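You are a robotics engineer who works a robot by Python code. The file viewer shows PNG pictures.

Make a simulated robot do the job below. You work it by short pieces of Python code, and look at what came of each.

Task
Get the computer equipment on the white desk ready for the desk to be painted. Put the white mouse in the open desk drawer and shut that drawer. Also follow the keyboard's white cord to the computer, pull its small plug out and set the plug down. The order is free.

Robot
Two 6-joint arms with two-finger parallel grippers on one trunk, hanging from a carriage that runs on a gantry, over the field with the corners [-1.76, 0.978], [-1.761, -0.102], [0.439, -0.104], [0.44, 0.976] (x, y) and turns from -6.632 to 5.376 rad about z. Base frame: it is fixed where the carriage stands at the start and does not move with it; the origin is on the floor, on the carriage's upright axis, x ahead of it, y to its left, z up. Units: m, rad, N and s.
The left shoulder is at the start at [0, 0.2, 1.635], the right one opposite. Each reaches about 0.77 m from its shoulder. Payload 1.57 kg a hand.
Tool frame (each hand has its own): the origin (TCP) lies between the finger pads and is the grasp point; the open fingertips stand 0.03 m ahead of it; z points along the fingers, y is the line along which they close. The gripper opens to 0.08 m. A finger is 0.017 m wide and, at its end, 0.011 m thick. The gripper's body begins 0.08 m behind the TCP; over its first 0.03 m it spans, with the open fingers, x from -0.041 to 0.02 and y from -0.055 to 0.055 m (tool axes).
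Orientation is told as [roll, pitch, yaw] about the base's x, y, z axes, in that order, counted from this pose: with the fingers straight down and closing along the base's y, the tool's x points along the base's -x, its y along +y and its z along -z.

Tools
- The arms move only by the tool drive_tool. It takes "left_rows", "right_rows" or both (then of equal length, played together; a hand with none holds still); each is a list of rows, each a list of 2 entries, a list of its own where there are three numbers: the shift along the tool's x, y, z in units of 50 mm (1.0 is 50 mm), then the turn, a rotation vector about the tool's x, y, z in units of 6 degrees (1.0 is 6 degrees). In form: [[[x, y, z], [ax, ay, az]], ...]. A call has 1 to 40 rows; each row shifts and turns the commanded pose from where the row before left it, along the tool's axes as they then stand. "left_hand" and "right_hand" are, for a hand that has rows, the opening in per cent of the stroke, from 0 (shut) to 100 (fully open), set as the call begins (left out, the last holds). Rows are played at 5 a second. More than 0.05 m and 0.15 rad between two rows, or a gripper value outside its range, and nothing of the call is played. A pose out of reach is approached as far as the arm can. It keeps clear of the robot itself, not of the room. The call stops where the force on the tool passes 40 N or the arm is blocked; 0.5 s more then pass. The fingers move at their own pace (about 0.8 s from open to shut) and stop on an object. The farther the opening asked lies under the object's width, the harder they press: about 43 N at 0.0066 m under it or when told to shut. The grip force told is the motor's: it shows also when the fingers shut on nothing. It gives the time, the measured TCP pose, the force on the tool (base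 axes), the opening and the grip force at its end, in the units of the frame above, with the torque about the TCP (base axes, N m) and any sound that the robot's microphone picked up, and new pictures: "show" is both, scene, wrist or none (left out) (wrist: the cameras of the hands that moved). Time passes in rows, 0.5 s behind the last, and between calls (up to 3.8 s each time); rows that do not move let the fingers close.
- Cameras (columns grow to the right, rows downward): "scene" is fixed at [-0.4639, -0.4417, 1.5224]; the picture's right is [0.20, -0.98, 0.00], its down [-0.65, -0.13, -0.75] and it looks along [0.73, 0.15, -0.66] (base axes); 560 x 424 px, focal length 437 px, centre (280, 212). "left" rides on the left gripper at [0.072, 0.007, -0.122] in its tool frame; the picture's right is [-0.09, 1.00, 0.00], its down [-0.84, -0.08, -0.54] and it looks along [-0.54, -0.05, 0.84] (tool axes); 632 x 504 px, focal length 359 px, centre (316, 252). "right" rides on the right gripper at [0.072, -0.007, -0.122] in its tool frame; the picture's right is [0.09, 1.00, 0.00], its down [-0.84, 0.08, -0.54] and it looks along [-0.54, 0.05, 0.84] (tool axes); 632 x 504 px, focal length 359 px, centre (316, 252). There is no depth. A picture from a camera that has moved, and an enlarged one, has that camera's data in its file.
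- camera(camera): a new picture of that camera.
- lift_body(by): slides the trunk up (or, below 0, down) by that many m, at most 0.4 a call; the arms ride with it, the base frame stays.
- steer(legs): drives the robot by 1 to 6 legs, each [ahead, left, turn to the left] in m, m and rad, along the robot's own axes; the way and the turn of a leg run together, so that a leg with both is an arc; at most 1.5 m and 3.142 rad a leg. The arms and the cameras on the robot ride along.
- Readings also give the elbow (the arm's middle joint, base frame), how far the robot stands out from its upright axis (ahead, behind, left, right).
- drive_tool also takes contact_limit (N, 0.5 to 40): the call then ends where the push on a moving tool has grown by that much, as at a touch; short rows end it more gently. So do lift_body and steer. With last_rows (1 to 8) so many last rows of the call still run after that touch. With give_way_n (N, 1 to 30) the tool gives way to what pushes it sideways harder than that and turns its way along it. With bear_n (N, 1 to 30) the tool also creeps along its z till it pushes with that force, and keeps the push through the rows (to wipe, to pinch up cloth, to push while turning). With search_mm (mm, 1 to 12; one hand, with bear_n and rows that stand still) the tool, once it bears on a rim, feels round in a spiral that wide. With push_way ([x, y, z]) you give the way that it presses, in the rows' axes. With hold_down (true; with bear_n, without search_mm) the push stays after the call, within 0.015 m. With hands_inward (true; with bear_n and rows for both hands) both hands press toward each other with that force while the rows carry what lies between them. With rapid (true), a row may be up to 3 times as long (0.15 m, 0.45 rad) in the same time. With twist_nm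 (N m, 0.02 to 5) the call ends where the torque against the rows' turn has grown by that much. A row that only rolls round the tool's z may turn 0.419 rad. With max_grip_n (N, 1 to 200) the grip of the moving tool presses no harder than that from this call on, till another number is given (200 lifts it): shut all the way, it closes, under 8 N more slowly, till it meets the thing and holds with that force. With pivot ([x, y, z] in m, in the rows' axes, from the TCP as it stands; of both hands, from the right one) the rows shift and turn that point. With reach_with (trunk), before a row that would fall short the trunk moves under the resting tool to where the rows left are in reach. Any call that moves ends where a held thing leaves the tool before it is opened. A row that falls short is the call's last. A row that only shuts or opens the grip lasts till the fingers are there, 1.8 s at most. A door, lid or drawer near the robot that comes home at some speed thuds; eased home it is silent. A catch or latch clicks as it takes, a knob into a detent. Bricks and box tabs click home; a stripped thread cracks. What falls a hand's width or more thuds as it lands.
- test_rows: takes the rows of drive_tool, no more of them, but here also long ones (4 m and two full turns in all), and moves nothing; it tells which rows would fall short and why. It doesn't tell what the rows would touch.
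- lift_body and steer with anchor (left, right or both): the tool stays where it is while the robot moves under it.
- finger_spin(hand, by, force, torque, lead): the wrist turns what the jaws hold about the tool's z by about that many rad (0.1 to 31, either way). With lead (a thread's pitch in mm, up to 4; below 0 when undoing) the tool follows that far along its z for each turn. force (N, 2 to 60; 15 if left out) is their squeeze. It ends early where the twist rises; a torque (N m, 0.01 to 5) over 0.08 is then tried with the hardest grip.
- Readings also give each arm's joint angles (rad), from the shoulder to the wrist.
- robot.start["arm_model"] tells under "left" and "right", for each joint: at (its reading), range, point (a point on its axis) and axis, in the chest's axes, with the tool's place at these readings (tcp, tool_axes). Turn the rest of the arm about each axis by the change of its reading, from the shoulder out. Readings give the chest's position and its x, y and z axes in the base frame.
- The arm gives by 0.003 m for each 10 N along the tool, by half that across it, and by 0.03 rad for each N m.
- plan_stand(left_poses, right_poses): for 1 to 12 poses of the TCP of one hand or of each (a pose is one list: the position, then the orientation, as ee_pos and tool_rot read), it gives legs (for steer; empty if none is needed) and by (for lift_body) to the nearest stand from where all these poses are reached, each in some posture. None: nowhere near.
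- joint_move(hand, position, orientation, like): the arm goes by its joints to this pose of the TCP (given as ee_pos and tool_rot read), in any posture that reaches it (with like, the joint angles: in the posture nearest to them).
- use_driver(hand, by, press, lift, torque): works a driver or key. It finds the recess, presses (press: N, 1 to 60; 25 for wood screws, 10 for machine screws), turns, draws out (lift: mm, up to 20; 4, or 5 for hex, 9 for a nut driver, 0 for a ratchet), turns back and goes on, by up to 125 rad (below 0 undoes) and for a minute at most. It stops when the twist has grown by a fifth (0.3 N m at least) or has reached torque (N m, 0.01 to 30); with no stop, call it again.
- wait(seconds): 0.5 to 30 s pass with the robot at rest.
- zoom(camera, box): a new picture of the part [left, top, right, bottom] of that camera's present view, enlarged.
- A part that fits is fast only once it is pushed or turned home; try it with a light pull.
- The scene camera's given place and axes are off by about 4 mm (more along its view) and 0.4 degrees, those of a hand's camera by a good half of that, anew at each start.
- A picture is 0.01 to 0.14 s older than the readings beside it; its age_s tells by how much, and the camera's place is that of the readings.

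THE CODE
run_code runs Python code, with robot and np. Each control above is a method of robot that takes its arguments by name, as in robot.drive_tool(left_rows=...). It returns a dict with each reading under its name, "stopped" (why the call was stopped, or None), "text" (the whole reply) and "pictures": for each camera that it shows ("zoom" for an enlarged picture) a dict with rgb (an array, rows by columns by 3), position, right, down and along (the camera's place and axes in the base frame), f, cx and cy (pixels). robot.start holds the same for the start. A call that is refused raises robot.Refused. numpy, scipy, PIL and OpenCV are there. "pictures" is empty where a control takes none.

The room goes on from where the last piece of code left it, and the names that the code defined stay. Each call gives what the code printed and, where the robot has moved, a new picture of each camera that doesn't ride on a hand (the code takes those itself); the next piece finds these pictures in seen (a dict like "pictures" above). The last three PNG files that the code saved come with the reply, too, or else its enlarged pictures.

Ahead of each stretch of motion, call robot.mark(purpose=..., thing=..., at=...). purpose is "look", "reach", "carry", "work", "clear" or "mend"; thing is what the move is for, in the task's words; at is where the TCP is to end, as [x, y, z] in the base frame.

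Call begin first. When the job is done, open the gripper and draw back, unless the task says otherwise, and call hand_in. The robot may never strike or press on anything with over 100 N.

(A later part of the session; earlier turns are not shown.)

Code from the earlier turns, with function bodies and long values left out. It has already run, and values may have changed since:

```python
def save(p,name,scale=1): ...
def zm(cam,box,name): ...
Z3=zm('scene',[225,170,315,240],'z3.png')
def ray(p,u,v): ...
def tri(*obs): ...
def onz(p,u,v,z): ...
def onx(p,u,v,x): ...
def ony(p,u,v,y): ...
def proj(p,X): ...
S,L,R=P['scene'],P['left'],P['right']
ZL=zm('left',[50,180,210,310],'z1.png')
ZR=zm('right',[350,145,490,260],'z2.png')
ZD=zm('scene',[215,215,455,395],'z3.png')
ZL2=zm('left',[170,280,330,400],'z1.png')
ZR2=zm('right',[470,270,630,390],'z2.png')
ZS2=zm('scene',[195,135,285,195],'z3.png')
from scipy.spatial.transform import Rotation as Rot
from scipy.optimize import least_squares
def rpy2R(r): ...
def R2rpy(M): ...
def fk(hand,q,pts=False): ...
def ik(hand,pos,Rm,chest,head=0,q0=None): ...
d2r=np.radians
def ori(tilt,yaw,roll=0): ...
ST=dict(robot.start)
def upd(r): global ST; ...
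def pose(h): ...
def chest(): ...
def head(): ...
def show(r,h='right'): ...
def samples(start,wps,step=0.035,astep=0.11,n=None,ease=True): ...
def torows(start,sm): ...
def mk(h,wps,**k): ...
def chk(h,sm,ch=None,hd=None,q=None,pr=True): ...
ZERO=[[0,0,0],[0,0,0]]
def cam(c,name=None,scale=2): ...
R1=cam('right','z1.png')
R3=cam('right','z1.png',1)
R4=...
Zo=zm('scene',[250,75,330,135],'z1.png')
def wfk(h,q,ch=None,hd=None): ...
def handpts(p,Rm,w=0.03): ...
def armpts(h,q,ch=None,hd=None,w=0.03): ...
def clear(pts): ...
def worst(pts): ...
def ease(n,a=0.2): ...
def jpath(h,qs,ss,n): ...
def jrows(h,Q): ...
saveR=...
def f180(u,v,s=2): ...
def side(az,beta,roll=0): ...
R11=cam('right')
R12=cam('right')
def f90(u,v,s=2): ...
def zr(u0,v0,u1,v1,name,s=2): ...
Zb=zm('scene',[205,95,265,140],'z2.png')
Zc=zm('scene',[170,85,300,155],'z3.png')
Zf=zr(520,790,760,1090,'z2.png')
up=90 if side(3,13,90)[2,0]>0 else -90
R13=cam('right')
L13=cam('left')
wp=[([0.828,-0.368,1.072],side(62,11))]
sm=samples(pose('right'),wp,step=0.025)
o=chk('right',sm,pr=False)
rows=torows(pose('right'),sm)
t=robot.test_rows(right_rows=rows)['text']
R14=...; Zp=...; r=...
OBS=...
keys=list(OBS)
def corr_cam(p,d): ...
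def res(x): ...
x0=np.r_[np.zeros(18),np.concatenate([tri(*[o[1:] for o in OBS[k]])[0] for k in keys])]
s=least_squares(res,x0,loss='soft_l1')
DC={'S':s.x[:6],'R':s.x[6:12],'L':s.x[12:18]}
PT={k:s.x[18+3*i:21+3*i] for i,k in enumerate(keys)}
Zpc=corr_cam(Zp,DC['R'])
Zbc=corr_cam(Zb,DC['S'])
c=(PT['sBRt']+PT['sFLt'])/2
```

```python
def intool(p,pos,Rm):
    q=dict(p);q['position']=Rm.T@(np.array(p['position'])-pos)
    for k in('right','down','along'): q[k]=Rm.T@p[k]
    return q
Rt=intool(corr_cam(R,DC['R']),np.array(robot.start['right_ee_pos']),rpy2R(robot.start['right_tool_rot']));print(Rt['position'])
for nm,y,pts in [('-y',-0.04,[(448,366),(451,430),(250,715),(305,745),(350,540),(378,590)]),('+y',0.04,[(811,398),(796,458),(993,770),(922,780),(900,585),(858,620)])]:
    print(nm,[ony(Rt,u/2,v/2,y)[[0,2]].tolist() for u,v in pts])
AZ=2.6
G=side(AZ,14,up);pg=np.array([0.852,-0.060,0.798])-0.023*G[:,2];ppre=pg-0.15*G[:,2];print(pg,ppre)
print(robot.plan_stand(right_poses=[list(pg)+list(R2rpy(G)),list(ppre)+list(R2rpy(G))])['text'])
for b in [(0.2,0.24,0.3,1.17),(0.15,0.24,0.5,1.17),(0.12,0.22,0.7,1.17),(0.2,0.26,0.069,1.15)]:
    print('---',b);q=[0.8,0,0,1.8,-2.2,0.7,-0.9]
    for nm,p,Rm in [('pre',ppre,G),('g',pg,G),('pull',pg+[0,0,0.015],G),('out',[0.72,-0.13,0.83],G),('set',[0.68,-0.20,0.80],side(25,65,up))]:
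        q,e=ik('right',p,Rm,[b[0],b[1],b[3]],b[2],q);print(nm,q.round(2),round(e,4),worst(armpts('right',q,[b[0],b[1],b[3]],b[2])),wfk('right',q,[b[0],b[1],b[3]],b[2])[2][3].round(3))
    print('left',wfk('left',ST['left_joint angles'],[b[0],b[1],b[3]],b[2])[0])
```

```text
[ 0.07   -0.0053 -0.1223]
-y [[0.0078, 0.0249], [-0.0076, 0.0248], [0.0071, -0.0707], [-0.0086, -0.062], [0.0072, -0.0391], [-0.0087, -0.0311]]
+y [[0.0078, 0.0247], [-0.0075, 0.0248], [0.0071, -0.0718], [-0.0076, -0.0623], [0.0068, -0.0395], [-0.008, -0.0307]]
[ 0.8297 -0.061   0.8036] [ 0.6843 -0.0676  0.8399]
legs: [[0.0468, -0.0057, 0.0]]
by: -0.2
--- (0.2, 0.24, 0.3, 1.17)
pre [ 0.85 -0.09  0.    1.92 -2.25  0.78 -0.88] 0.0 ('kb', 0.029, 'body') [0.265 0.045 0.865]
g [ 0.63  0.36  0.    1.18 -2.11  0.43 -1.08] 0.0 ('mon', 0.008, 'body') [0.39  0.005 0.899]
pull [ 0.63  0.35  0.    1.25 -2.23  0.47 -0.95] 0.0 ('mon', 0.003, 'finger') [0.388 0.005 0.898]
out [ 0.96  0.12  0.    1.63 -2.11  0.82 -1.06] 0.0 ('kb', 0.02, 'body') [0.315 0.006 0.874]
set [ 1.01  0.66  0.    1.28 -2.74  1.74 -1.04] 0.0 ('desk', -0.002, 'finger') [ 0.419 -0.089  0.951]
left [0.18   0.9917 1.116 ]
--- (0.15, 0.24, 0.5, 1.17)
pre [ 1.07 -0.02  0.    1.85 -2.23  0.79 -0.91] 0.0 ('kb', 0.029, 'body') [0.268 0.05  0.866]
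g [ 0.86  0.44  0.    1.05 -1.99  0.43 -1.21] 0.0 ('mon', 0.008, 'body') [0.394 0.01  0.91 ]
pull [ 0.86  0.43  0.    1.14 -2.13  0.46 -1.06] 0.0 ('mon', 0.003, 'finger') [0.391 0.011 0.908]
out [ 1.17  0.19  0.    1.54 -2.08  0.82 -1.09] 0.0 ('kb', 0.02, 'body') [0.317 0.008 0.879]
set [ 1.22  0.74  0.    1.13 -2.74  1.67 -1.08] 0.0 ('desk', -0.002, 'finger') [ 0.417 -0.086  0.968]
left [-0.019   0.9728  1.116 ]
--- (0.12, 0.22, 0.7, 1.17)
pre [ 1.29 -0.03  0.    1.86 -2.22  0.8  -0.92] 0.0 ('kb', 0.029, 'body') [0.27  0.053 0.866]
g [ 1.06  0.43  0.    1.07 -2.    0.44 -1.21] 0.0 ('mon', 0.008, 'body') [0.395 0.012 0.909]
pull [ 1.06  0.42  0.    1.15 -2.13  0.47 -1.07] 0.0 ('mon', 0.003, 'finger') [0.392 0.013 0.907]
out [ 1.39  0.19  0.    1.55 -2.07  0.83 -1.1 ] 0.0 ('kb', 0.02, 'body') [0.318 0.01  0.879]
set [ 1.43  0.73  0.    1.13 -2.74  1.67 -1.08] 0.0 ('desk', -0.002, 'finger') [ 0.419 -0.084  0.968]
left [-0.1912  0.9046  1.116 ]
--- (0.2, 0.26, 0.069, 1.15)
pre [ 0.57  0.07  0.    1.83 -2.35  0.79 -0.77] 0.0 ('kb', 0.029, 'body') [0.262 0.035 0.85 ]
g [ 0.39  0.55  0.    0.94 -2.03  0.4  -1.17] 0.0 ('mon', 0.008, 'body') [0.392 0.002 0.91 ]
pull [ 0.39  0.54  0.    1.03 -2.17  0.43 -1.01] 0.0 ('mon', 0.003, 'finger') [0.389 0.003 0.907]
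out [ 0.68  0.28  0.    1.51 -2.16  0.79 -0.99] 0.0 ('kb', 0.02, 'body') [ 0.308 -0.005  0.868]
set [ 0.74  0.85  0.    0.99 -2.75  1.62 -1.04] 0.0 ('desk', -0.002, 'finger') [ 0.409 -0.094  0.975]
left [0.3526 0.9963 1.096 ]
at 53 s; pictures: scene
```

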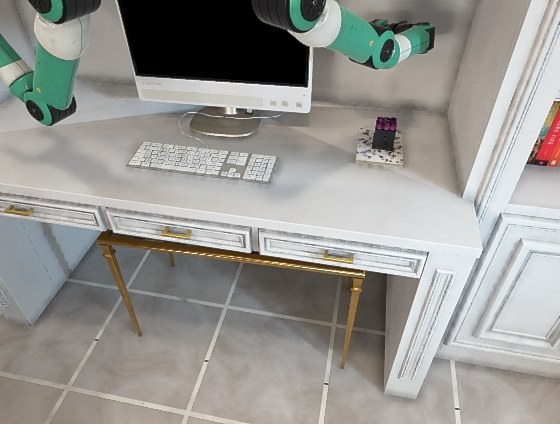

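```python
B=(0.17,0.24,0.3,1.155)
ppre=pg-0.17*G[:,2]
q=[0.8,0,0,1.8,-2.2,0.7,-0.9]
for nm,p,Rm in [('set',[0.68,-0.20,0.80],side(25,60,up)),('g',pg,G),('pre',ppre,G)]:
    q,e=ik('right',p,Rm,[B[0],B[1],B[3]],B[2],q);print(nm,q.round(2),round(e,4))
qpre=q
pw,Rw,_=wfk('right',qpre);print(pw)
sm=samples(pose('right'),[(pw,Rw)]);o=chk('right',sm,pr=False)
for (q,e),(p,_) in zip(o,sm): print(p.round(3),q.round(2),round(e,4),worst(armpts('right',q,w=0.04)))
rows=torows(pose('right'),sm);print(robot.test_rows(right_rows=rows)['text'])
def leg(x,y,hd):
    c=chest();h0=head();d=Rot.from_euler('z',-h0).apply([x-c[0],y-c[1],0])[:2];th=hd-h0
    V=np.eye(2) if abs(th)<1e-6 else np.array([[np.sin(th),-(1-np.cos(th))],[1-np.cos(th),np.sin(th)]])/th
    return [*np.linalg.solve(V,d),th]
lg=leg(*B[:3]);print(lg)
c=chest().copy();h0=head()
for i in range(100):
    c[:2]+=Rot.from_euler('z',h0).apply([lg[0],lg[1],0])[:2]/100;h0+=lg[2]/100
    if i%10==9: print(c.round(3),wfk('right',qpre,c,h0)[0].round(3),worst(armpts('right',qpre,c,h0,w=0.04)),worst(armpts('left',ST['left_joint angles'],c,h0,w=0.08)))
```

```text
set [ 1.    0.72  0.    1.18 -2.67  1.66 -1.04] 0.0
g [ 0.6   0.47  0.    1.06 -2.13  0.4  -1.07] 0.0
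pre [ 0.83 -0.04  0.    1.96 -2.33  0.82 -0.78] 0.0
[ 0.7053 -0.5109  1.0019]
[ 0.827 -0.373  1.071] [ 0.65  0.92  0.    0.63 -1.77  1.65 -0.05] 0.0 ('mon', 0.055, 'finger')
[ 0.824 -0.376  1.07 ] [ 0.65  0.87  0.    0.74 -1.79  1.65 -0.02] 0.0 ('mon', 0.056, 'finger')
[ 0.819 -0.381  1.067] [ 0.67  0.81  0.    0.88 -1.82  1.64  0.02] 0.0 ('mon', 0.059, 'finger')
[ 0.813 -0.389  1.063] [ 0.68  0.74  0.    1.04 -1.86  1.64  0.04] 0.0 ('mon', 0.063, 'finger')
[ 0.805 -0.398  1.059] [ 0.7   0.68  0.    1.2  -1.92  1.63  0.05] 0.0 ('mon', 0.07, 'finger')
[ 0.797 -0.406  1.054] [ 0.72  0.62  0.    1.33 -1.97  1.61  0.04] 0.0 ('mon', 0.077, 'finger')
[ 0.79  -0.415  1.05 ] [ 0.73  0.56  0.    1.44 -2.03  1.6   0.02] 0.0 ('mon', 0.086, 'finger')
[ 0.782 -0.424  1.046] [ 0.74  0.51  0.    1.55 -2.08  1.57 -0.02] 0.0 ('mon', 0.094, 'finger')
[ 0.774 -0.432  1.041] [ 0.76  0.45  0.    1.64 -2.13  1.54 -0.05] 0.0 ('mon', 0.103, 'finger')
[ 0.767 -0.441  1.037] [ 0.77  0.39  0.    1.73 -2.18  1.51 -0.1 ] 0.0 ('mon', 0.112, 'finger')
[ 0.759 -0.45   1.033] [ 0.78  0.34  0.    1.8  -2.23  1.46 -0.16] 0.0 ('mon', 0.121, 'finger')
[ 0.751 -0.459  1.028] [ 0.79  0.28  0.    1.86 -2.27  1.4  -0.22] 0.0 ('flower', 0.125, 'finger')
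[ 0.744 -0.467  1.024] [ 0.79  0.22  0.    1.91 -2.31  1.33 -0.29] 0.0 ('flower', 0.123, 'finger')
[ 0.736 -0.476  1.019] [ 0.8   0.16  0.    1.95 -2.34  1.25 -0.37] 0.0 ('flower', 0.121, 'finger')
[ 0.728 -0.485  1.015] [ 0.81  0.11  0.    1.97 -2.37  1.16 -0.45] 0.0 ('flower', 0.12, 'finger')
[ 0.721 -0.493  1.011] [ 0.82  0.05  0.    1.98 -2.37  1.05 -0.55] 0.0 ('flower', 0.118, 'finger')
[ 0.714 -0.501  1.007] [ 0.82  0.01  0.    1.98 -2.37  0.95 -0.64] 0.0 ('flower', 0.117, 'finger')
[ 0.709 -0.507  1.004] [ 0.83 -0.02  0.    1.97 -2.35  0.88 -0.71] 0.0 ('flower', 0.117, 'finger')
[ 0.706 -0.51   1.002] [ 0.83 -0.04  0.    1.96 -2.34  0.83 -0.76] 0.0 ('flower', 0.116, 'finger')
[ 0.705 -0.511  1.002] [ 0.83 -0.04  0.    1.96 -2.33  0.82 -0.78] 0.0 ('flower', 0.116, 'finger')
every row is in reach
[np.float64(-0.060085676650753775), np.float64(0.35521728014755477), 0.23074445743964445]
[ 0.285 -0.062  1.312] [ 0.706 -0.466  1.002] ('flower', 0.116, 'finger') ('lwall', 0.143, 'finger')
[ 0.276 -0.028  1.312] [ 0.705 -0.422  1.002] ('mon', 0.104, 'finger') ('lwall', 0.122, 'finger')
[0.265 0.007 1.312] [ 0.704 -0.377  1.002] ('mon', 0.063, 'finger') ('lwall', 0.117, 'finger')
[0.254 0.041 1.312] [ 0.702 -0.333  1.002] ('mon', 0.032, 'finger') ('lwall', 0.13, 'finger')
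[0.242 0.075 1.312] [ 0.698 -0.288  1.002] ('mon', 0.032, 'finger') ('lwall', 0.157, 'finger')
[0.229 0.109 1.312] [ 0.694 -0.244  1.002] ('mon', 0.037, 'finger') ('lwall', 0.187, 'finger')
[0.216 0.142 1.312] [ 0.688 -0.2    1.002] ('mon', 0.043, 'finger') ('lwall', 0.219, 'finger')
[0.201 0.175 1.312] [ 0.681 -0.156  1.002] ('mon', 0.05, 'finger') ('lwall', 0.251, 'finger')
[0.186 0.208 1.312] [ 0.674 -0.112  1.002] ('mon', 0.057, 'finger') ('desk', 0.283, 'upper')
[0.17  0.24  1.312] [ 0.665 -0.068  1.002] ('mon', 0.065, 'finger') ('desk', 0.297, 'upper')
at 53 s; pictures: scene
```

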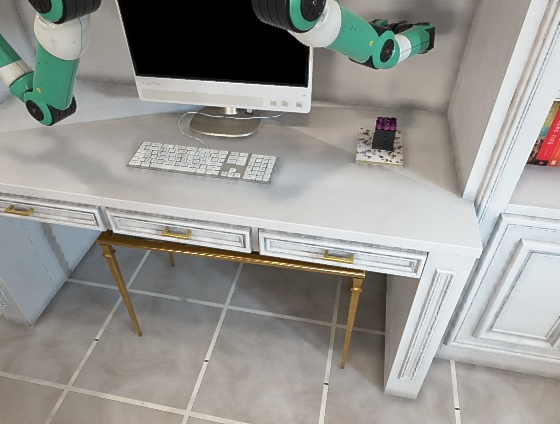

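```python
def leg2(a,b):
    d=Rot.from_euler('z',-a[2]).apply([b[0]-a[0],b[1]-a[1],0])[:2];th=b[2]-a[2]
    V=np.eye(2) if abs(th)<1e-6 else np.array([[np.sin(th),-(1-np.cos(th))],[1-np.cos(th),np.sin(th)]])/th
    return [float(v) for v in (*np.linalg.solve(V,d),th)]
robot.mark(purpose='reach',thing="small plug of the keyboard's white cord",at=pg.tolist())
r=upd(robot.drive_tool(right_rows=rows,right_hand=40,max_grip_n=200));show(r)
c=chest();mid=(0.235,-0.01,0.12)
legs=[leg2((c[0],c[1],head()),mid),leg2(mid,B[:3])];print(legs)
if not r['stopped']:
    r=upd(robot.steer(legs=legs));show(r)
    R15=cam('right','z1.png',1.5)
    if not r['stopped']:
        print(worst(armpts('right',ST['right_joint angles'],[*chest()[:2],1.155])),worst(armpts('left',ST['left_joint angles'],[*chest()[:2],1.155])))
```

```text
stopped None t 57.2
  right_ee_pos [0.7058, -0.5089, 1.0015]
  right_tool_rot [-0.016, 1.325, 2.94]
  right_wrist_force [-0.4, 0.5, 0.9]
  right_torque [0.01, 0.04, -0.04]
  right_grip_width 0.0316
  right_grasp_force 0.1
  right_joint angles [0.819, -0.045, 0.0, 1.965, -2.347, 0.815, -0.759]
  chest position [0.294, -0.0974, 1.3122]
  robot x, y, heading [0.2931, -0.1011, 0.069]
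  * right joints allow a turn about the tool's z of [3.665, -2.269]
  * stops so far 2
[[-0.05048332820598497, 0.09259362826685698, 0.05074445743964444], [-0.0114725161209194, 0.2584063294593876, 0.18]]
stopped None t 60.1
  right_ee_pos [0.6677, -0.0734, 1.002]
  right_tool_rot [0.012, 1.326, -3.089]
  right_wrist_force [-0.2, -0.5, 0.5]
  right_torque [0.04, 0.01, 0.03]
  right_grip_width 0.0316
  right_grasp_force 0.1
  right_joint angles [0.819, -0.047, 0.0, 1.967, -2.349, 0.812, -0.764]
  chest position [0.1716, 0.234, 1.3111]
  robot x, y, heading [0.1712, 0.2352, 0.303]
  * stops so far 2
('kb', 0.035, 'body') ('desk', 0.19, 'upper')
at 60 s; pictures: scene, z1.png
```

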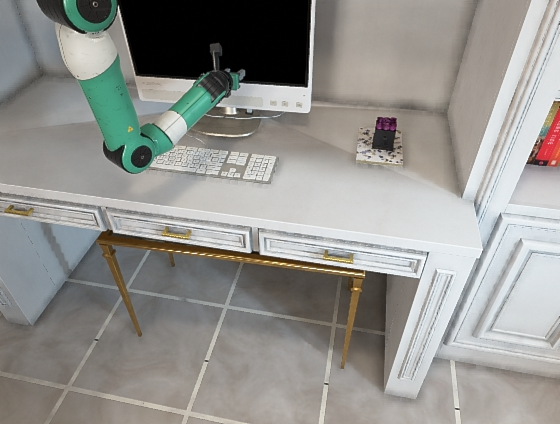

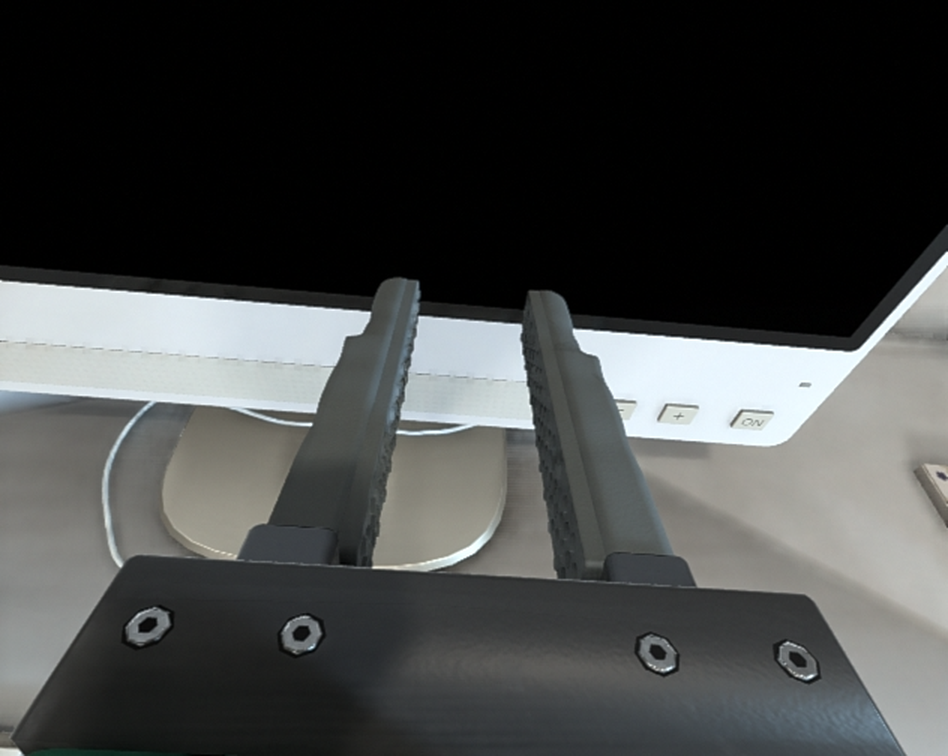

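```python
Z15a=robot.zoom(camera='right',box=[250,235,376,335])['pictures']['zoom']
Z15b=robot.zoom(camera='right',box=[420,225,546,325])['pictures']['zoom']
Z15c=robot.zoom(camera='right',box=[240,300,366,400])['pictures']['zoom']
P15=pose('right')
r=upd(robot.lift_body(by=-0.157));show(r)
R16=cam('right','z1.png',2);P16=pose('right')
u,v=proj(R16,[0.85,-0.06,0.79]);print(u,v)
Z16a=zm('right',[int(u-52),int(v-42),int(u+53),int(v+42)],'z2.png');save(Z16a,'z2.png',2)
Z16s=zm('scene',[170,75,310,181],'z3.png');save(Z16s,'z3.png',2)
```

```text
stopped None t 62.5
  right_ee_pos [0.6664, -0.0717, 0.8469]
  right_tool_rot [0.017, 1.325, -3.085]
  right_wrist_force [-0.4, 0.1, 0.0]
  right_torque [0.01, -0.02, -0.02]
  right_grip_width 0.0316
  right_grasp_force 0.0
  right_joint angles [0.817, -0.047, 0.0, 1.972, -2.353, 0.813, -0.759]
  chest position [0.1709, 0.2355, 1.1546]
  robot x, y, heading [0.171, 0.2357, 0.303]
  * stops so far 2
311.31724436767047 135.57580128157335
z2.png (504, 632, 3) {'f': 2151.9, 'cx': 343.0, 'cy': 954.0}
z3.png (424, 560, 3) {'f': 1748.2, 'cx': 440.0, 'cy': 548.0}
at 62 s; pictures: scene, z1.png, z2.png, z3.png
```

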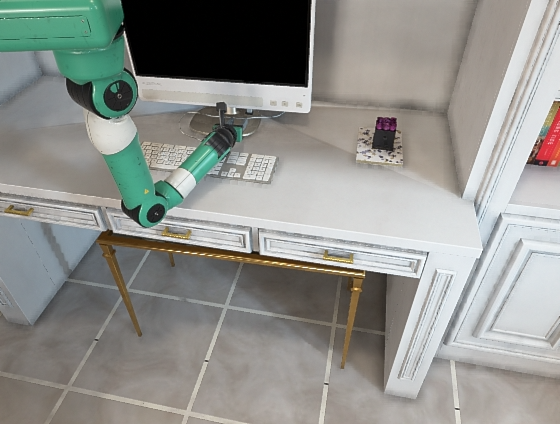

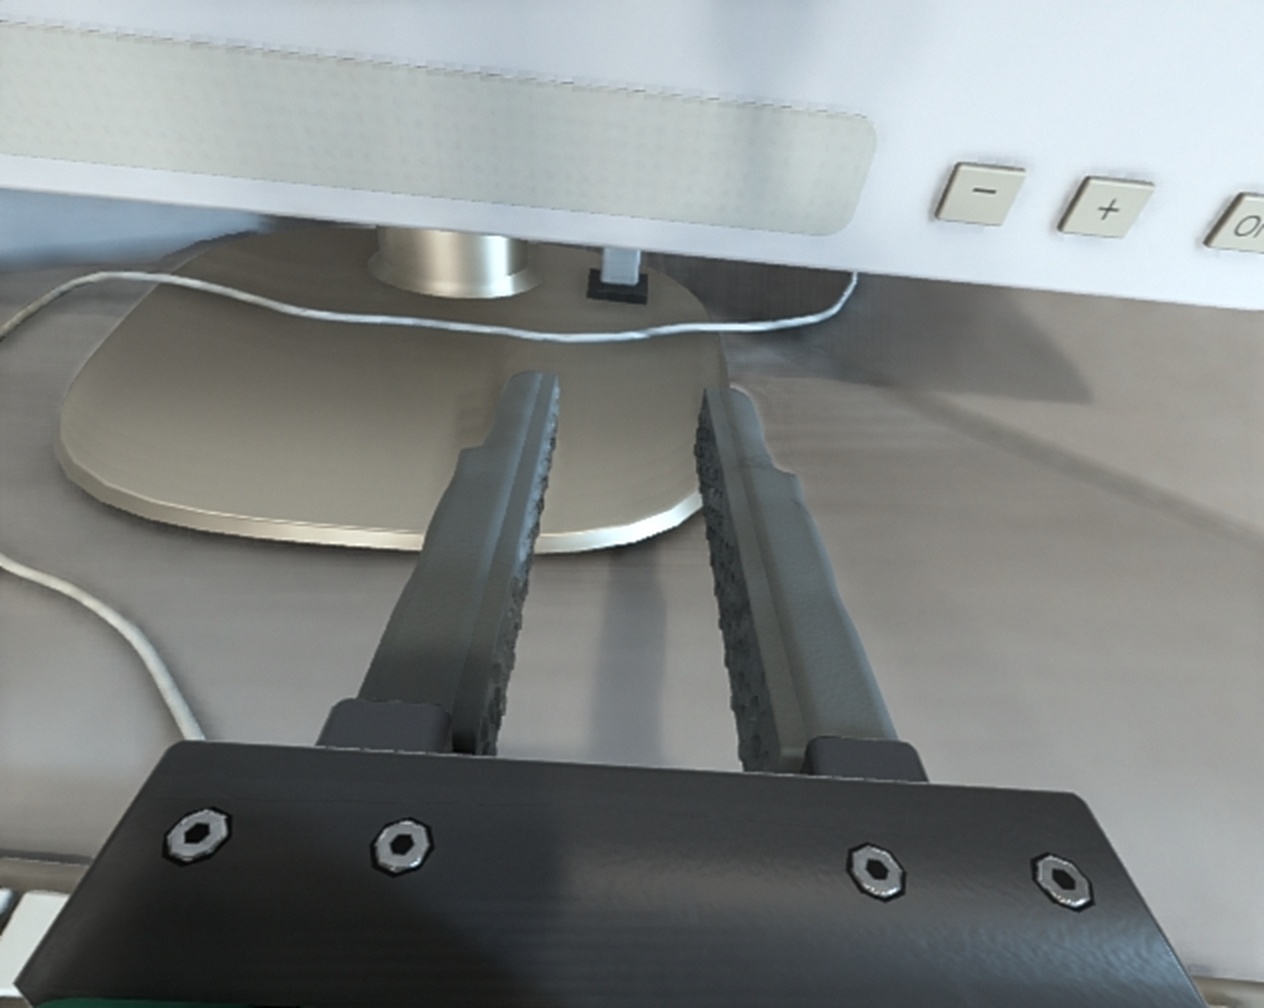

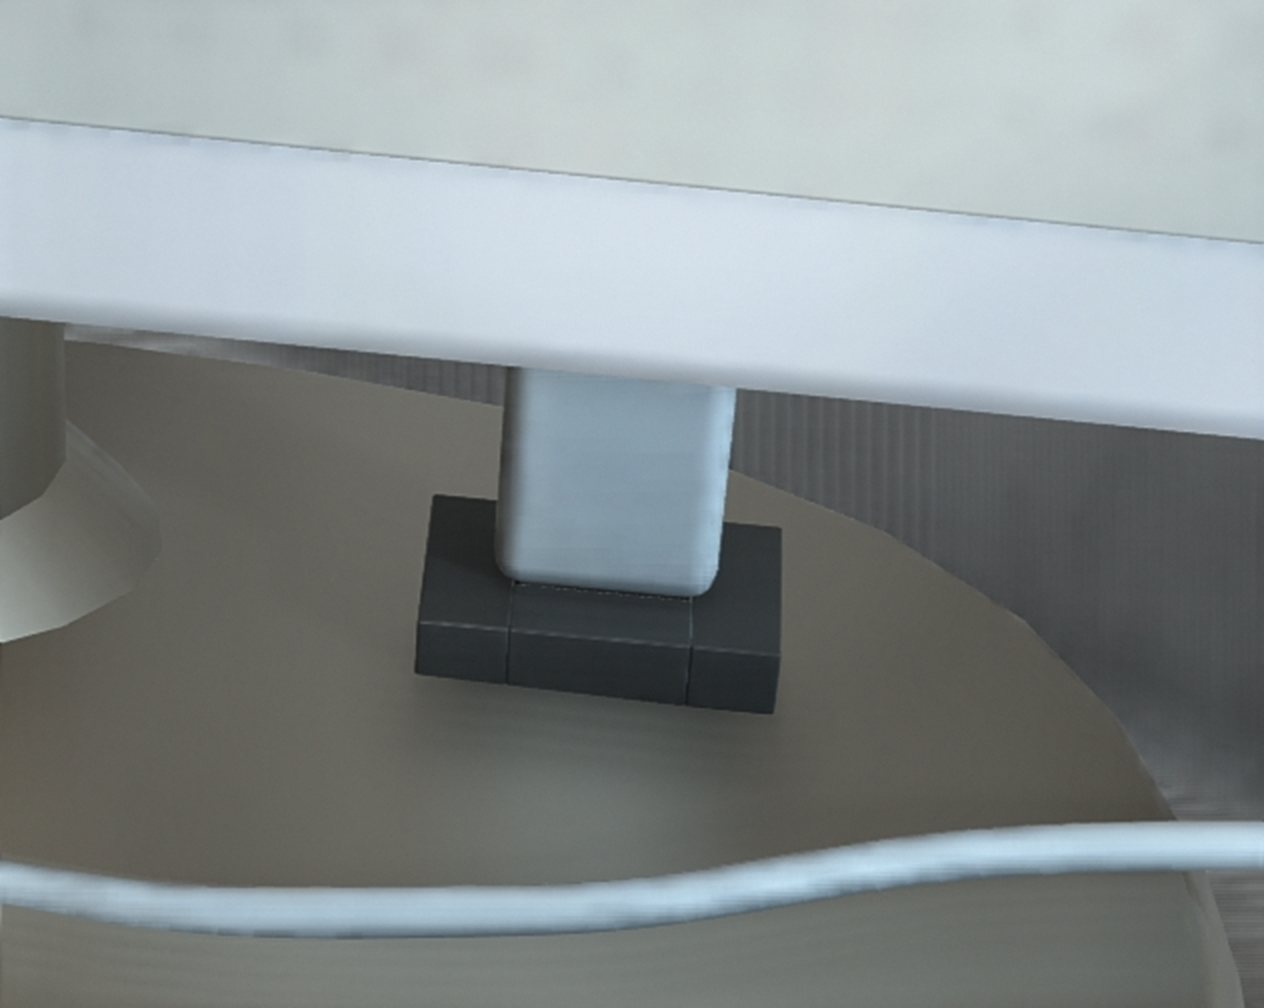

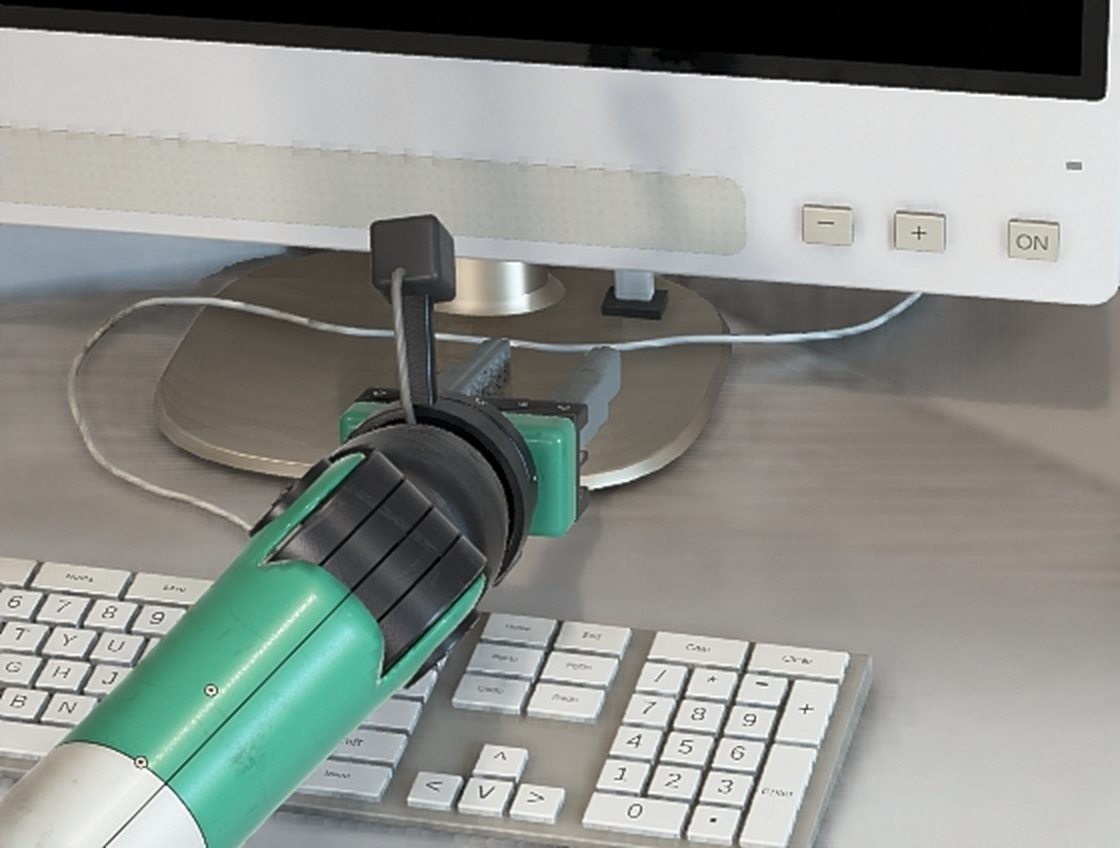

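```python
Z16b=zm('right',[455,65,590,165],'z1.png');save(Z16b,'z1.png',2)
save(Z15b,'z2.png',2)
Z16f=zm('right',[240,170,390,290],'z3.png');save(Z16f,'z3.png',2)
for p,ps in((R15,P15),(R16,P16)):
    q=intool(p,*ps);print(q['position'],q['right'],q['down'],q['along'])
```

```text
z1.png (504, 632, 3) {'f': 1679.0, 'cx': -650.7, 'cy': 893.4}
z3.png (504, 632, 3) {'f': 1506.3, 'cx': 320.2, 'cy': 344.4}
[ 0.0704 -0.0078 -0.1217] [0.0919 0.9957 0.0028] [-0.8361  0.0786 -0.5429] [-0.5408  0.0476  0.8398]
[ 0.072  -0.0074 -0.1214] [0.0942 0.9955 0.0029] [-0.8376  0.0809 -0.5402] [-0.538   0.0484  0.8416]
at 62 s; pictures: z1.png, z2.png, z3.png
```

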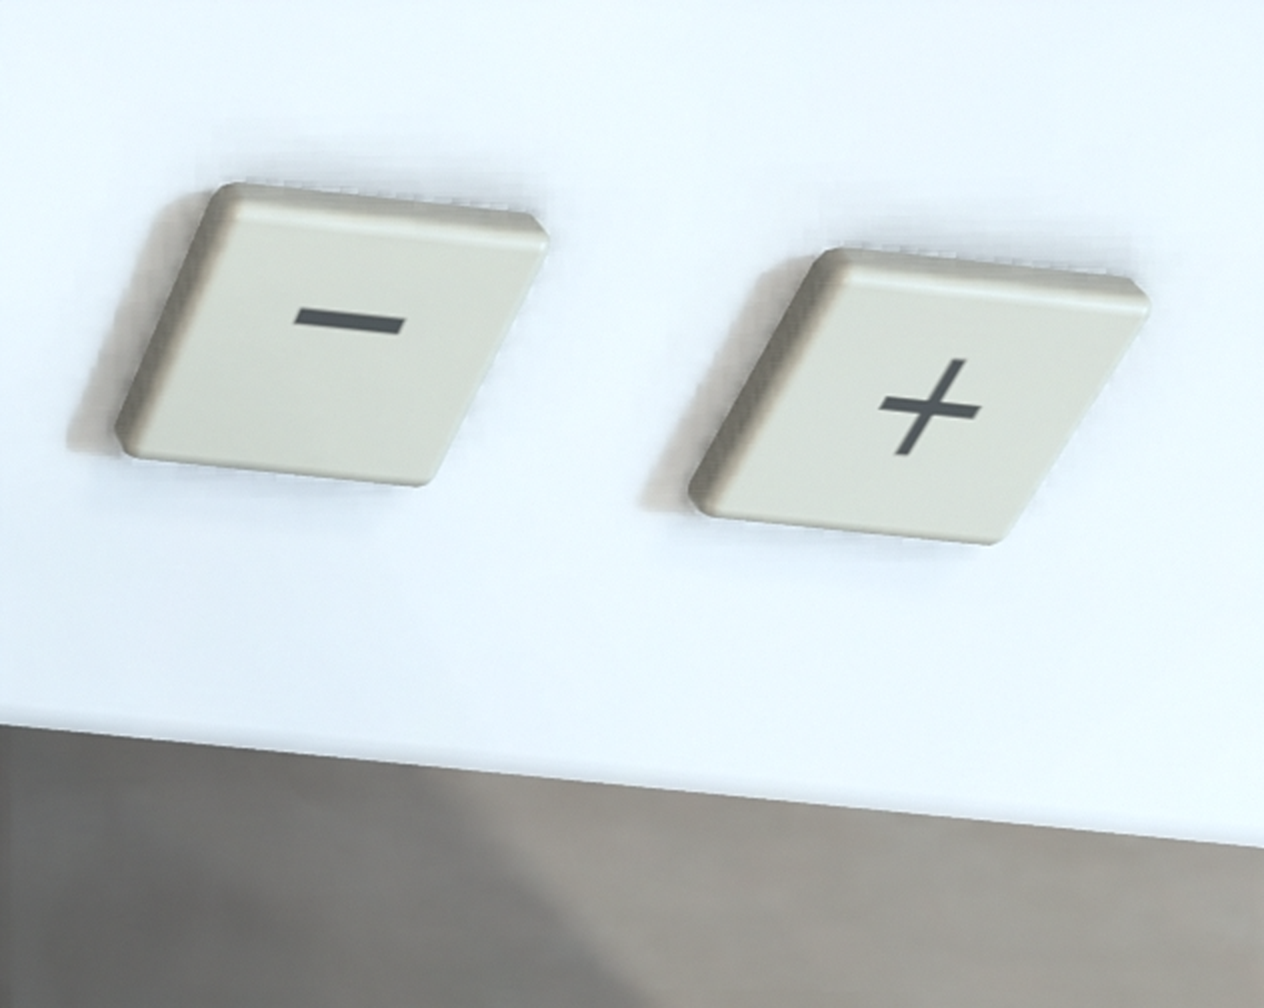

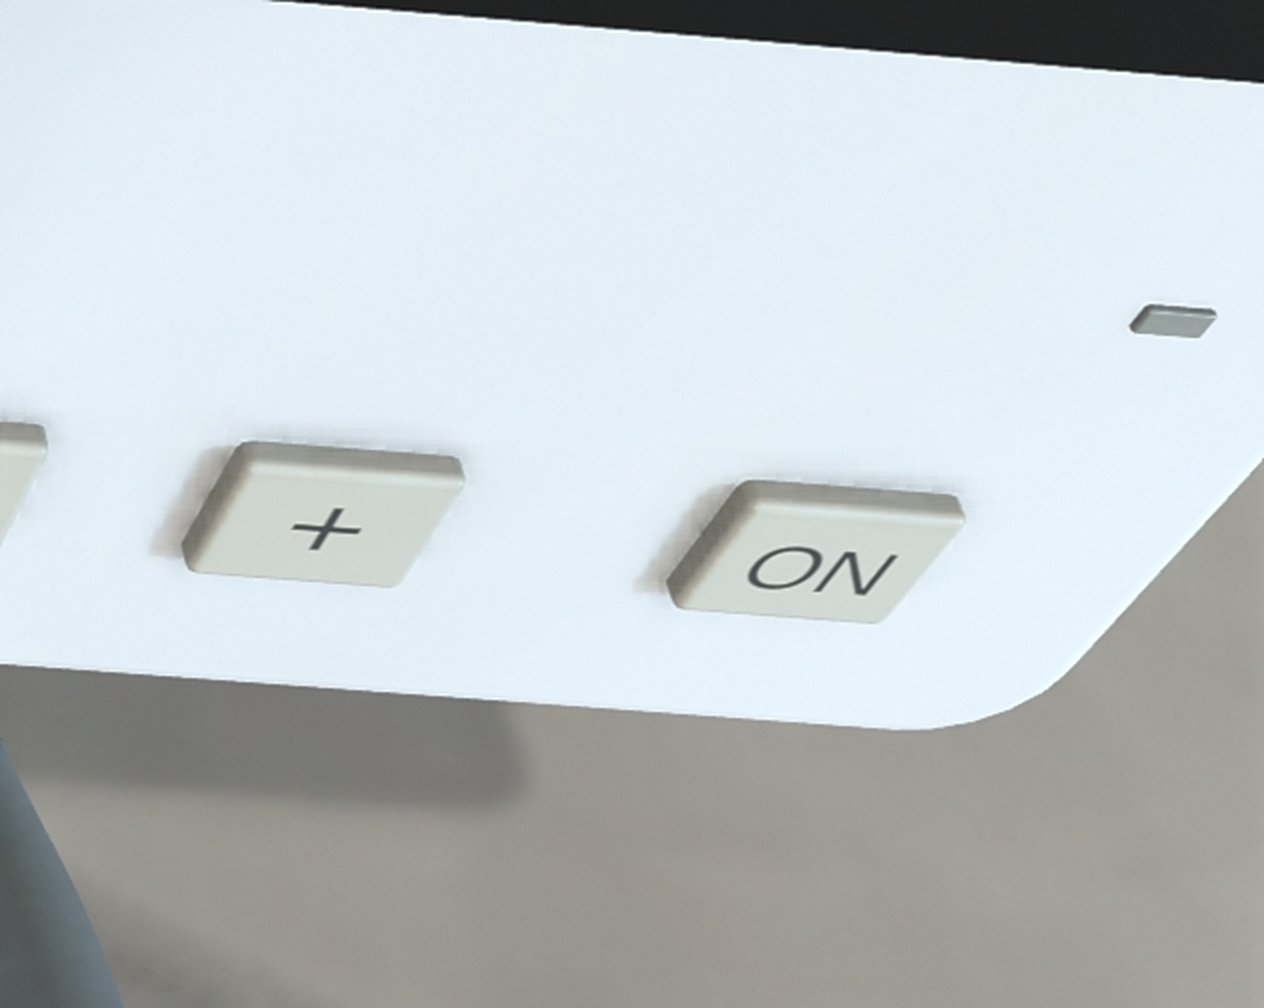

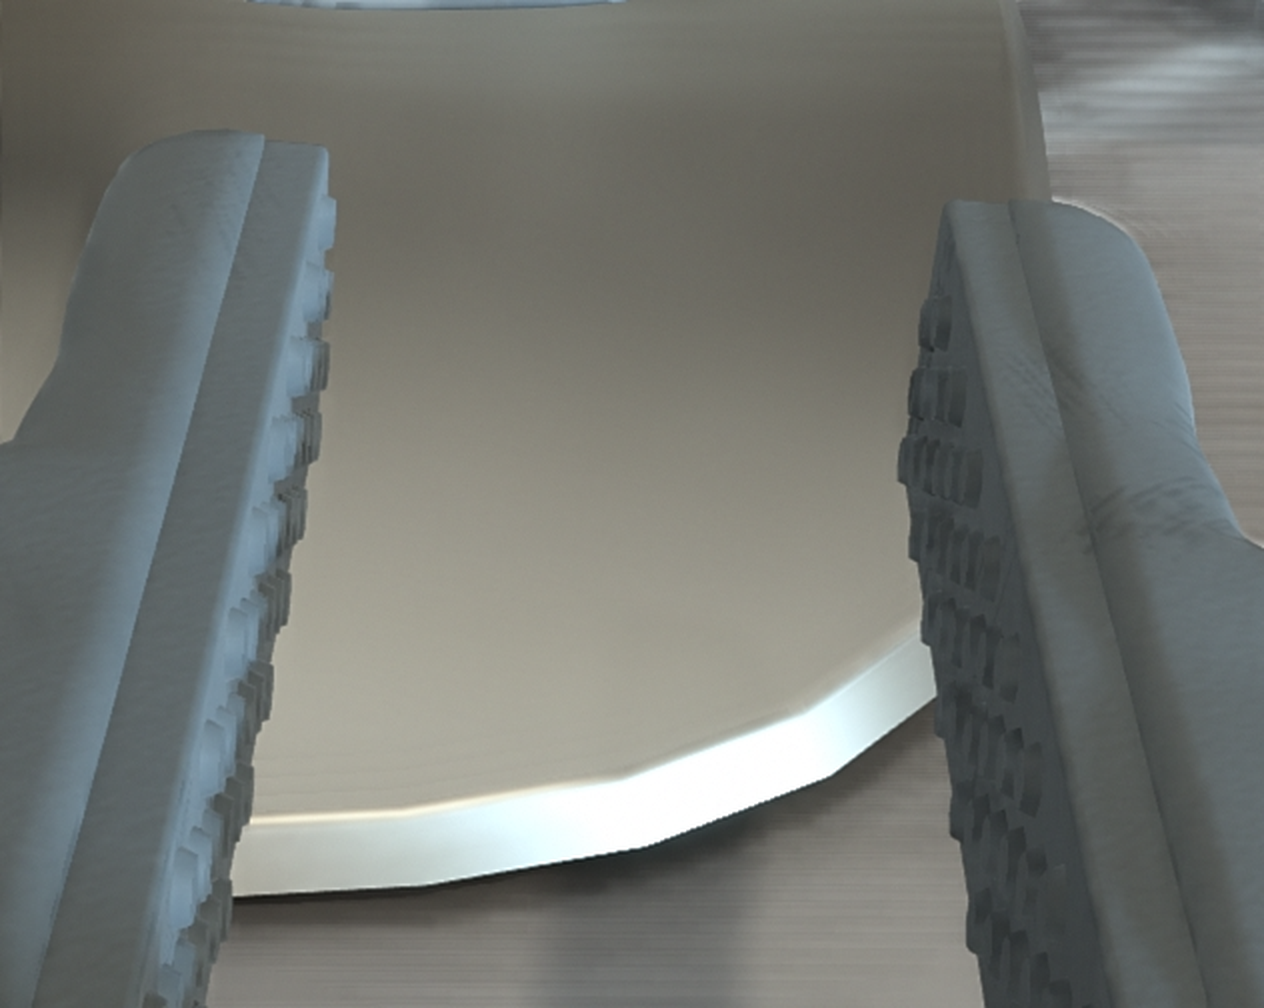

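```python
h2=lambda u,v:(u/2,v/2)
OBS['sFRb'].append(('R',Z16a,*h2(773,713)));OBS['sFRt'].append(('R',Z16a,*h2(780,656)));OBS['sBRt'].append(('R',Z16a,*h2(781,528)));OBS['sFLt'].append(('R',Z16a,*h2(419,622)))
OBS['sBLt']=[('R',Z16a,*h2(434,495)),('R',Zp,*f90(556,701))]
OBS['plus']+=[('R',Z16b,*h2(998,545)),('R',Z15b,*h2(395,587))]
OBS['minus']+=[('R',Z16b,*h2(427,488))]
OBS['on']+=[('R',Z15b,*h2(880,623))]
OBS['plusc']=[('R',Z16b,*h2(930,407)),('R',Z15b,*h2(326,528)),('S',Zo,244,206)]
keys=list(OBS)
views=[]
def vid(c,p):
    if c=='S': return None
    k=tuple(np.round(p['position'],4))
    if k not in views: views.append(k)
    return views.index(k)
for k in keys:
    for o in OBS[k]: vid(o[0],o[1])
nv=len(views);nk=len(keys);print(views)
def camfix(x,c,p):
    D={'S':x[:6],'R':x[6:12],'L':x[12:18]};d=D[c].copy();k=tuple(np.round(p['position'],4))
    if c!='S' and k in views: i=views.index(k);d=d+x[18+3*nk+6*i:24+3*nk+6*i]
    return corr_cam(p,d)
def res(x):
    o=[x[:3]/0.004,x[3:6]/0.007,x[6:9]/0.002,x[9:12]/0.004,x[12:15]/0.002,x[15:18]/0.004,(x[18+3*nk:].reshape(-1,6)/np.array([.0007]*3+[.0015]*3)).ravel()]
    for i,k in enumerate(keys):
        X=x[18+3*i:21+3*i]
        for c,p,u,v in OBS[k]:
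            q=camfix(x,c,p);dist=np.linalg.norm(X-q['position'])
            o.append((proj(q,X)-[u,v])/p['f']*dist/max(0.0003,0.6*dist/p['f']))
    return np.concatenate(o)
x0=np.r_[s.x[:18],np.concatenate([tri(*[o[1:] for o in OBS[k]])[0] for k in keys]),np.zeros(6*nv)]
s2=least_squares(res,x0,loss='soft_l1',x_scale=1e-3);print(s2.x[:18].reshape(3,6),np.sqrt(np.mean(s2.fun**2)))
PT={k:s2.x[18+3*i:21+3*i] for i,k in enumerate(keys)}
for k in keys: print(k,PT[k])
cf=lambda p,c='R':camfix(s2.x,c,p)
print('view16 corr',cf(R16)['position']-R16['position'])
def plane(p,a,b):
    o,d1=ray(p,*a);_,d2=ray(p,*b);n=np.cross(d1,d2);n/=np.linalg.norm(n);return n,n@o
n1,d1=plane(cf(Z15b),h2(0,663),h2(880,728));n2,d2=plane(cf(Z16a),h2(0,316),h2(1264,439));n3,d3=plane(cf(Z16b),h2(0,724),h2(1264,848))
for y in (-0.2,-0.06):
    print('edge',np.linalg.solve([n1,n2,[0,1,0]],[d1,d2,y]),np.linalg.solve([n1,n3,[0,1,0]],[d1,d3,y]))
# fingertips in the tool frame
Ft=intool(corr_cam(Z16f,s2.x[6:12]),*P16)
for xx in (0.0075,0.0085): print(onx(Ft,*h2(327,148),xx),onx(Ft,*h2(949,201),xx),onx(Ft,*h2(263,134),xx),onx(Ft,*h2(1010,199),xx))
save(Z15c,'z1.png',2)
```

```text
[(np.float64(0.2024), np.float64(-0.001), np.float64(1.1123)), (np.float64(0.2309), np.float64(-0.3512), np.float64(1.1109)), (np.float64(0.3059), np.float64(-0.3041), np.float64(0.9629)), (np.float64(0.4086), np.float64(-0.4748), np.float64(1.1316)), (np.float64(0.7339), np.float64(-0.5429), np.float64(1.1314)), (np.float64(0.1089), np.float64(-0.3921), np.float64(0.8828)), (np.float64(0.3055), np.float64(-0.3048), np.float64(0.9403)), (np.float64(0.5665), np.float64(-0.0695), np.float64(1.0998)), (np.float64(0.5659), np.float64(-0.0679), np.float64(0.9463)), (np.float64(0.8374), np.float64(-0.5076), np.float64(1.101)), (np.float64(0.7346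), np.float64(-0.5419), np.float64(1.1039))]
[[-0.0009  0.0001  0.0021  0.004  -0.0049 -0.0039]
 [ 0.0004  0.0002  0.0003  0.0008  0.0006 -0.0023]
 [ 0.0029 -0.0033 -0.0002  0.0009  0.0026  0.0028]] 0.5091443921632871
menu [ 0.498  -0.0409  0.7785]
enter [ 0.5349 -0.0338  0.7814]
left [ 0.4984 -0.0771  0.7782]
zero [ 0.4979 -0.1514  0.7786]
slotf [ 0.3435 -0.2654  0.7754]
n1 [ 0.3351 -0.5036  0.6613]
n2 [ 0.2588 -0.5103  0.6614]
on [ 0.7792 -0.2534  0.8589]
ontop [ 0.7783 -0.2539  0.8746]
plus [ 0.7772 -0.2083  0.859 ]
minus [ 0.7754 -0.1712  0.859 ]
sFRb [ 0.8434 -0.0724  0.7784]
sFRt [ 0.8432 -0.0726  0.783 ]
sBRt [ 0.8609 -0.0715  0.7832]
sFLt [ 0.8421 -0.0466  0.7831]
monBRback [ 0.8114 -0.2774  0.8468]
monBRfront [ 0.7843 -0.2752  0.8423]
sBLt [ 0.8598 -0.0457  0.7831]
plusc [ 0.7755 -0.1984  0.8674]
view16 corr [ 0.     -0.0006 -0.0009]
edge [ 0.7806 -0.2     0.8388] [ 0.7807 -0.2     0.8387]
edge [ 0.7745 -0.06    0.838 ] [ 0.7745 -0.06    0.838 ]
[ 0.0075 -0.0182  0.0306] [0.0075 0.0156 0.0312] [ 0.0075 -0.0217  0.0317] [0.0075 0.0191 0.0322]
[ 0.0085 -0.018   0.0282] [0.0085 0.0152 0.0288] [ 0.0085 -0.0215  0.0293] [0.0085 0.0187 0.0298]
at 62 s; pictures: z1.png
```

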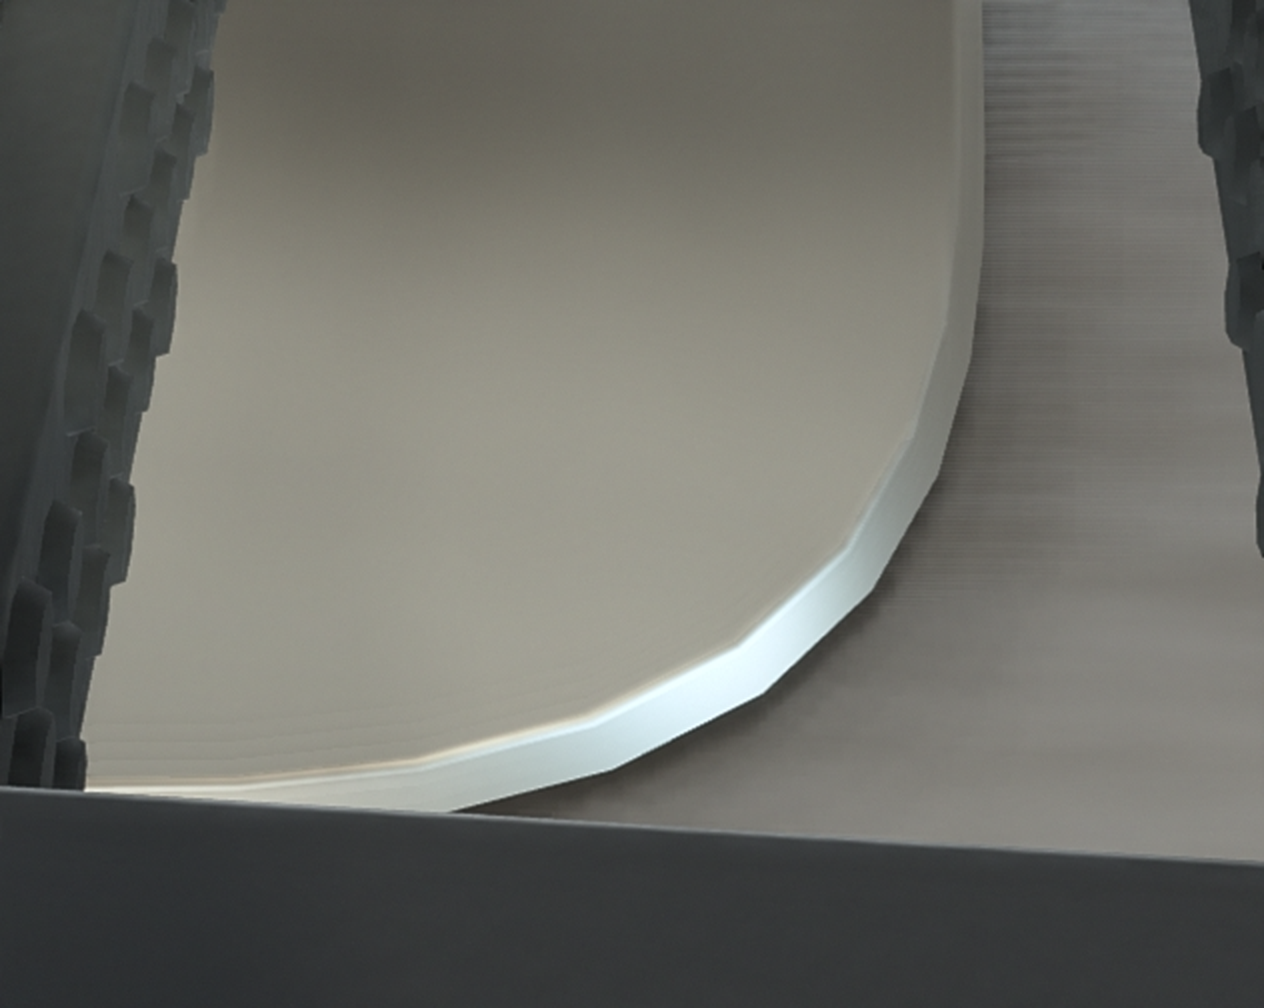

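```python
for a,b in [((648,847),(612,770)),((830,776),(763,693)),((620,778),(588,718)),((800,712),(735,643)),((405,808),(420,761))]:
    print(tri((cf(Z16f),*h2(*a)),(cf(Z15c),*h2(*b))))
SC=(PT['sFRt']+PT['sBRt']+PT['sFLt']+PT['sBLt'])/4;print(SC,np.degrees(np.arctan2(*(PT['sBRt']+PT['sBLt']-PT['sFRt']-PT['sFLt'])[[1,0]])),np.degrees(np.arctan2(*(PT['sFLt']+PT['sBLt']-PT['sFRt']-PT['sBRt'])[[1,0]]))-90)
for t in (0.022,0.025):
  for b in (10,12,14,15,16,18):
    be=d2r(b)
    z1=0.7785+0.0015+0.041*np.cos(be)-(0.08+t)*np.sin(be)
    z2=0.783+0.0015+0.0085*np.cos(be)+(0.03-t)*np.sin(be)
    zc=max(z1,z2);top=zc+(SC[0]-0.7735)*np.tan(be)+0.0085/np.cos(be)
    print(t,b,round(z1,4),round(z2,4),'room',round(0.838-top,4))
```

```text
(array([ 0.7148, -0.0763,  0.7707]), [0.0003, 0.0003])
(array([ 0.724 , -0.0901,  0.7708]), [0.0004, 0.0004])
(array([ 0.7177, -0.0736,  0.7749]), [0.0003, 0.0003])
(array([ 0.7269, -0.087 ,  0.7746]), [0.0002, 0.0002])
(array([ 0.7111, -0.0582,  0.7763]), [0.0006, 0.0006])
[ 0.8515 -0.0591  0.7831] 3.1821075992161005 2.43999890925096
0.022 10 0.8027 0.7943 room 0.013
0.022 12 0.7989 0.7945 room 0.0138
0.022 14 0.7951 0.7947 room 0.0147
0.022 15 0.7932 0.7948 room 0.0135
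0.022 16 0.7913 0.7949 room 0.0119
0.022 18 0.7875 0.7951 room 0.0087
0.025 10 0.8021 0.7937 room 0.0135
0.025 12 0.7983 0.7939 room 0.0145
0.025 14 0.7944 0.794 room 0.0154
0.025 15 0.7924 0.794 room 0.0143
0.025 16 0.7905 0.794 room 0.0127
0.025 18 0.7865 0.7941 room 0.0096
at 62 s; pictures: none, as the robot has not moved
```

```python
G=side(2.6,12.5,up);CT=np.array([0.8515,-0.0598,0.7962]);pg=CT-0.024*G[:,2]
p1=pg-0.05*G[:,2]+[0,0,0.001];print(pg,p1)
sm=samples(pose('right'),[(p1,G)],step=0.016);o=chk('right',sm,pr=False)
print([(round(e,4),worst(armpts('right',q,w=0.032))) for q,e in o])
r=upd(robot.drive_tool(right_rows=torows(pose('right'),sm)+[ZERO]));show(r)
R17=cam('right','z1.png',2);P17=pose('right');print(P17[1])
u,v=proj(R17,[0.843,-0.06,0.783]);print(u,v)
Z17=zm('right',[int(u-70),int(v-35),int(u+70),int(v+77)],'z2.png');save(Z17,'z2.png',2)
Z17s=zm('scene',[190,80,280,148],'z3.png');save(Z17s,'z3.png',2)
```

```text
[ 0.8281 -0.0609  0.8014] [ 0.7793 -0.0631  0.8132]
[(0.0, ('kb', 0.035, 'body')), (0.0, ('kb', 0.032, 'body')), (0.0, ('kb', 0.027, 'body')), (0.0, ('kb', 0.023, 'body')), (0.0, ('mon', 0.018, 'finger')), (0.0, ('mon', 0.016, 'finger')), (0.0, ('kb', 0.013, 'w')), (0.0, ('kb', 0.008, 'w')), (0.0, ('kb', 0.005, 'w')), (0.0, ('kb', 0.005, 'w'))]
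stopped None t 64.9
  right_ee_pos [0.7796, -0.0637, 0.8107]
  right_tool_rot [-0.004, 1.354, -3.101]
  right_wrist_force [0.8, 0.4, -0.5]
  right_torque [-0.05, -0.03, 0.0]
  right_grip_width 0.0316
  right_grasp_force 0.1
  right_joint angles [0.641, 0.269, 0.0, 1.389, -2.241, 0.492, -0.925]
  chest position [0.1709, 0.2355, 1.1549]
  robot x, y, heading [0.171, 0.2356, 0.303]
  * right joints allow a turn about the tool's z of [3.84, -2.094]
  * stops so far 2
[[ 0.2149  0.0445  0.9756]
 [ 0.0087 -0.999   0.0436]
 [ 0.9766 -0.0009 -0.2151]]
312.9864400470784 198.65548167173822
z2.png (504, 632, 3) {'f': 1613.9, 'cx': 334.0, 'cy': 400.5}
z3.png (424, 560, 3) {'f': 2719.4, 'cx': 560.0, 'cy': 821.8}
at 65 s; pictures: scene, z1.png, z2.png, z3.png
```

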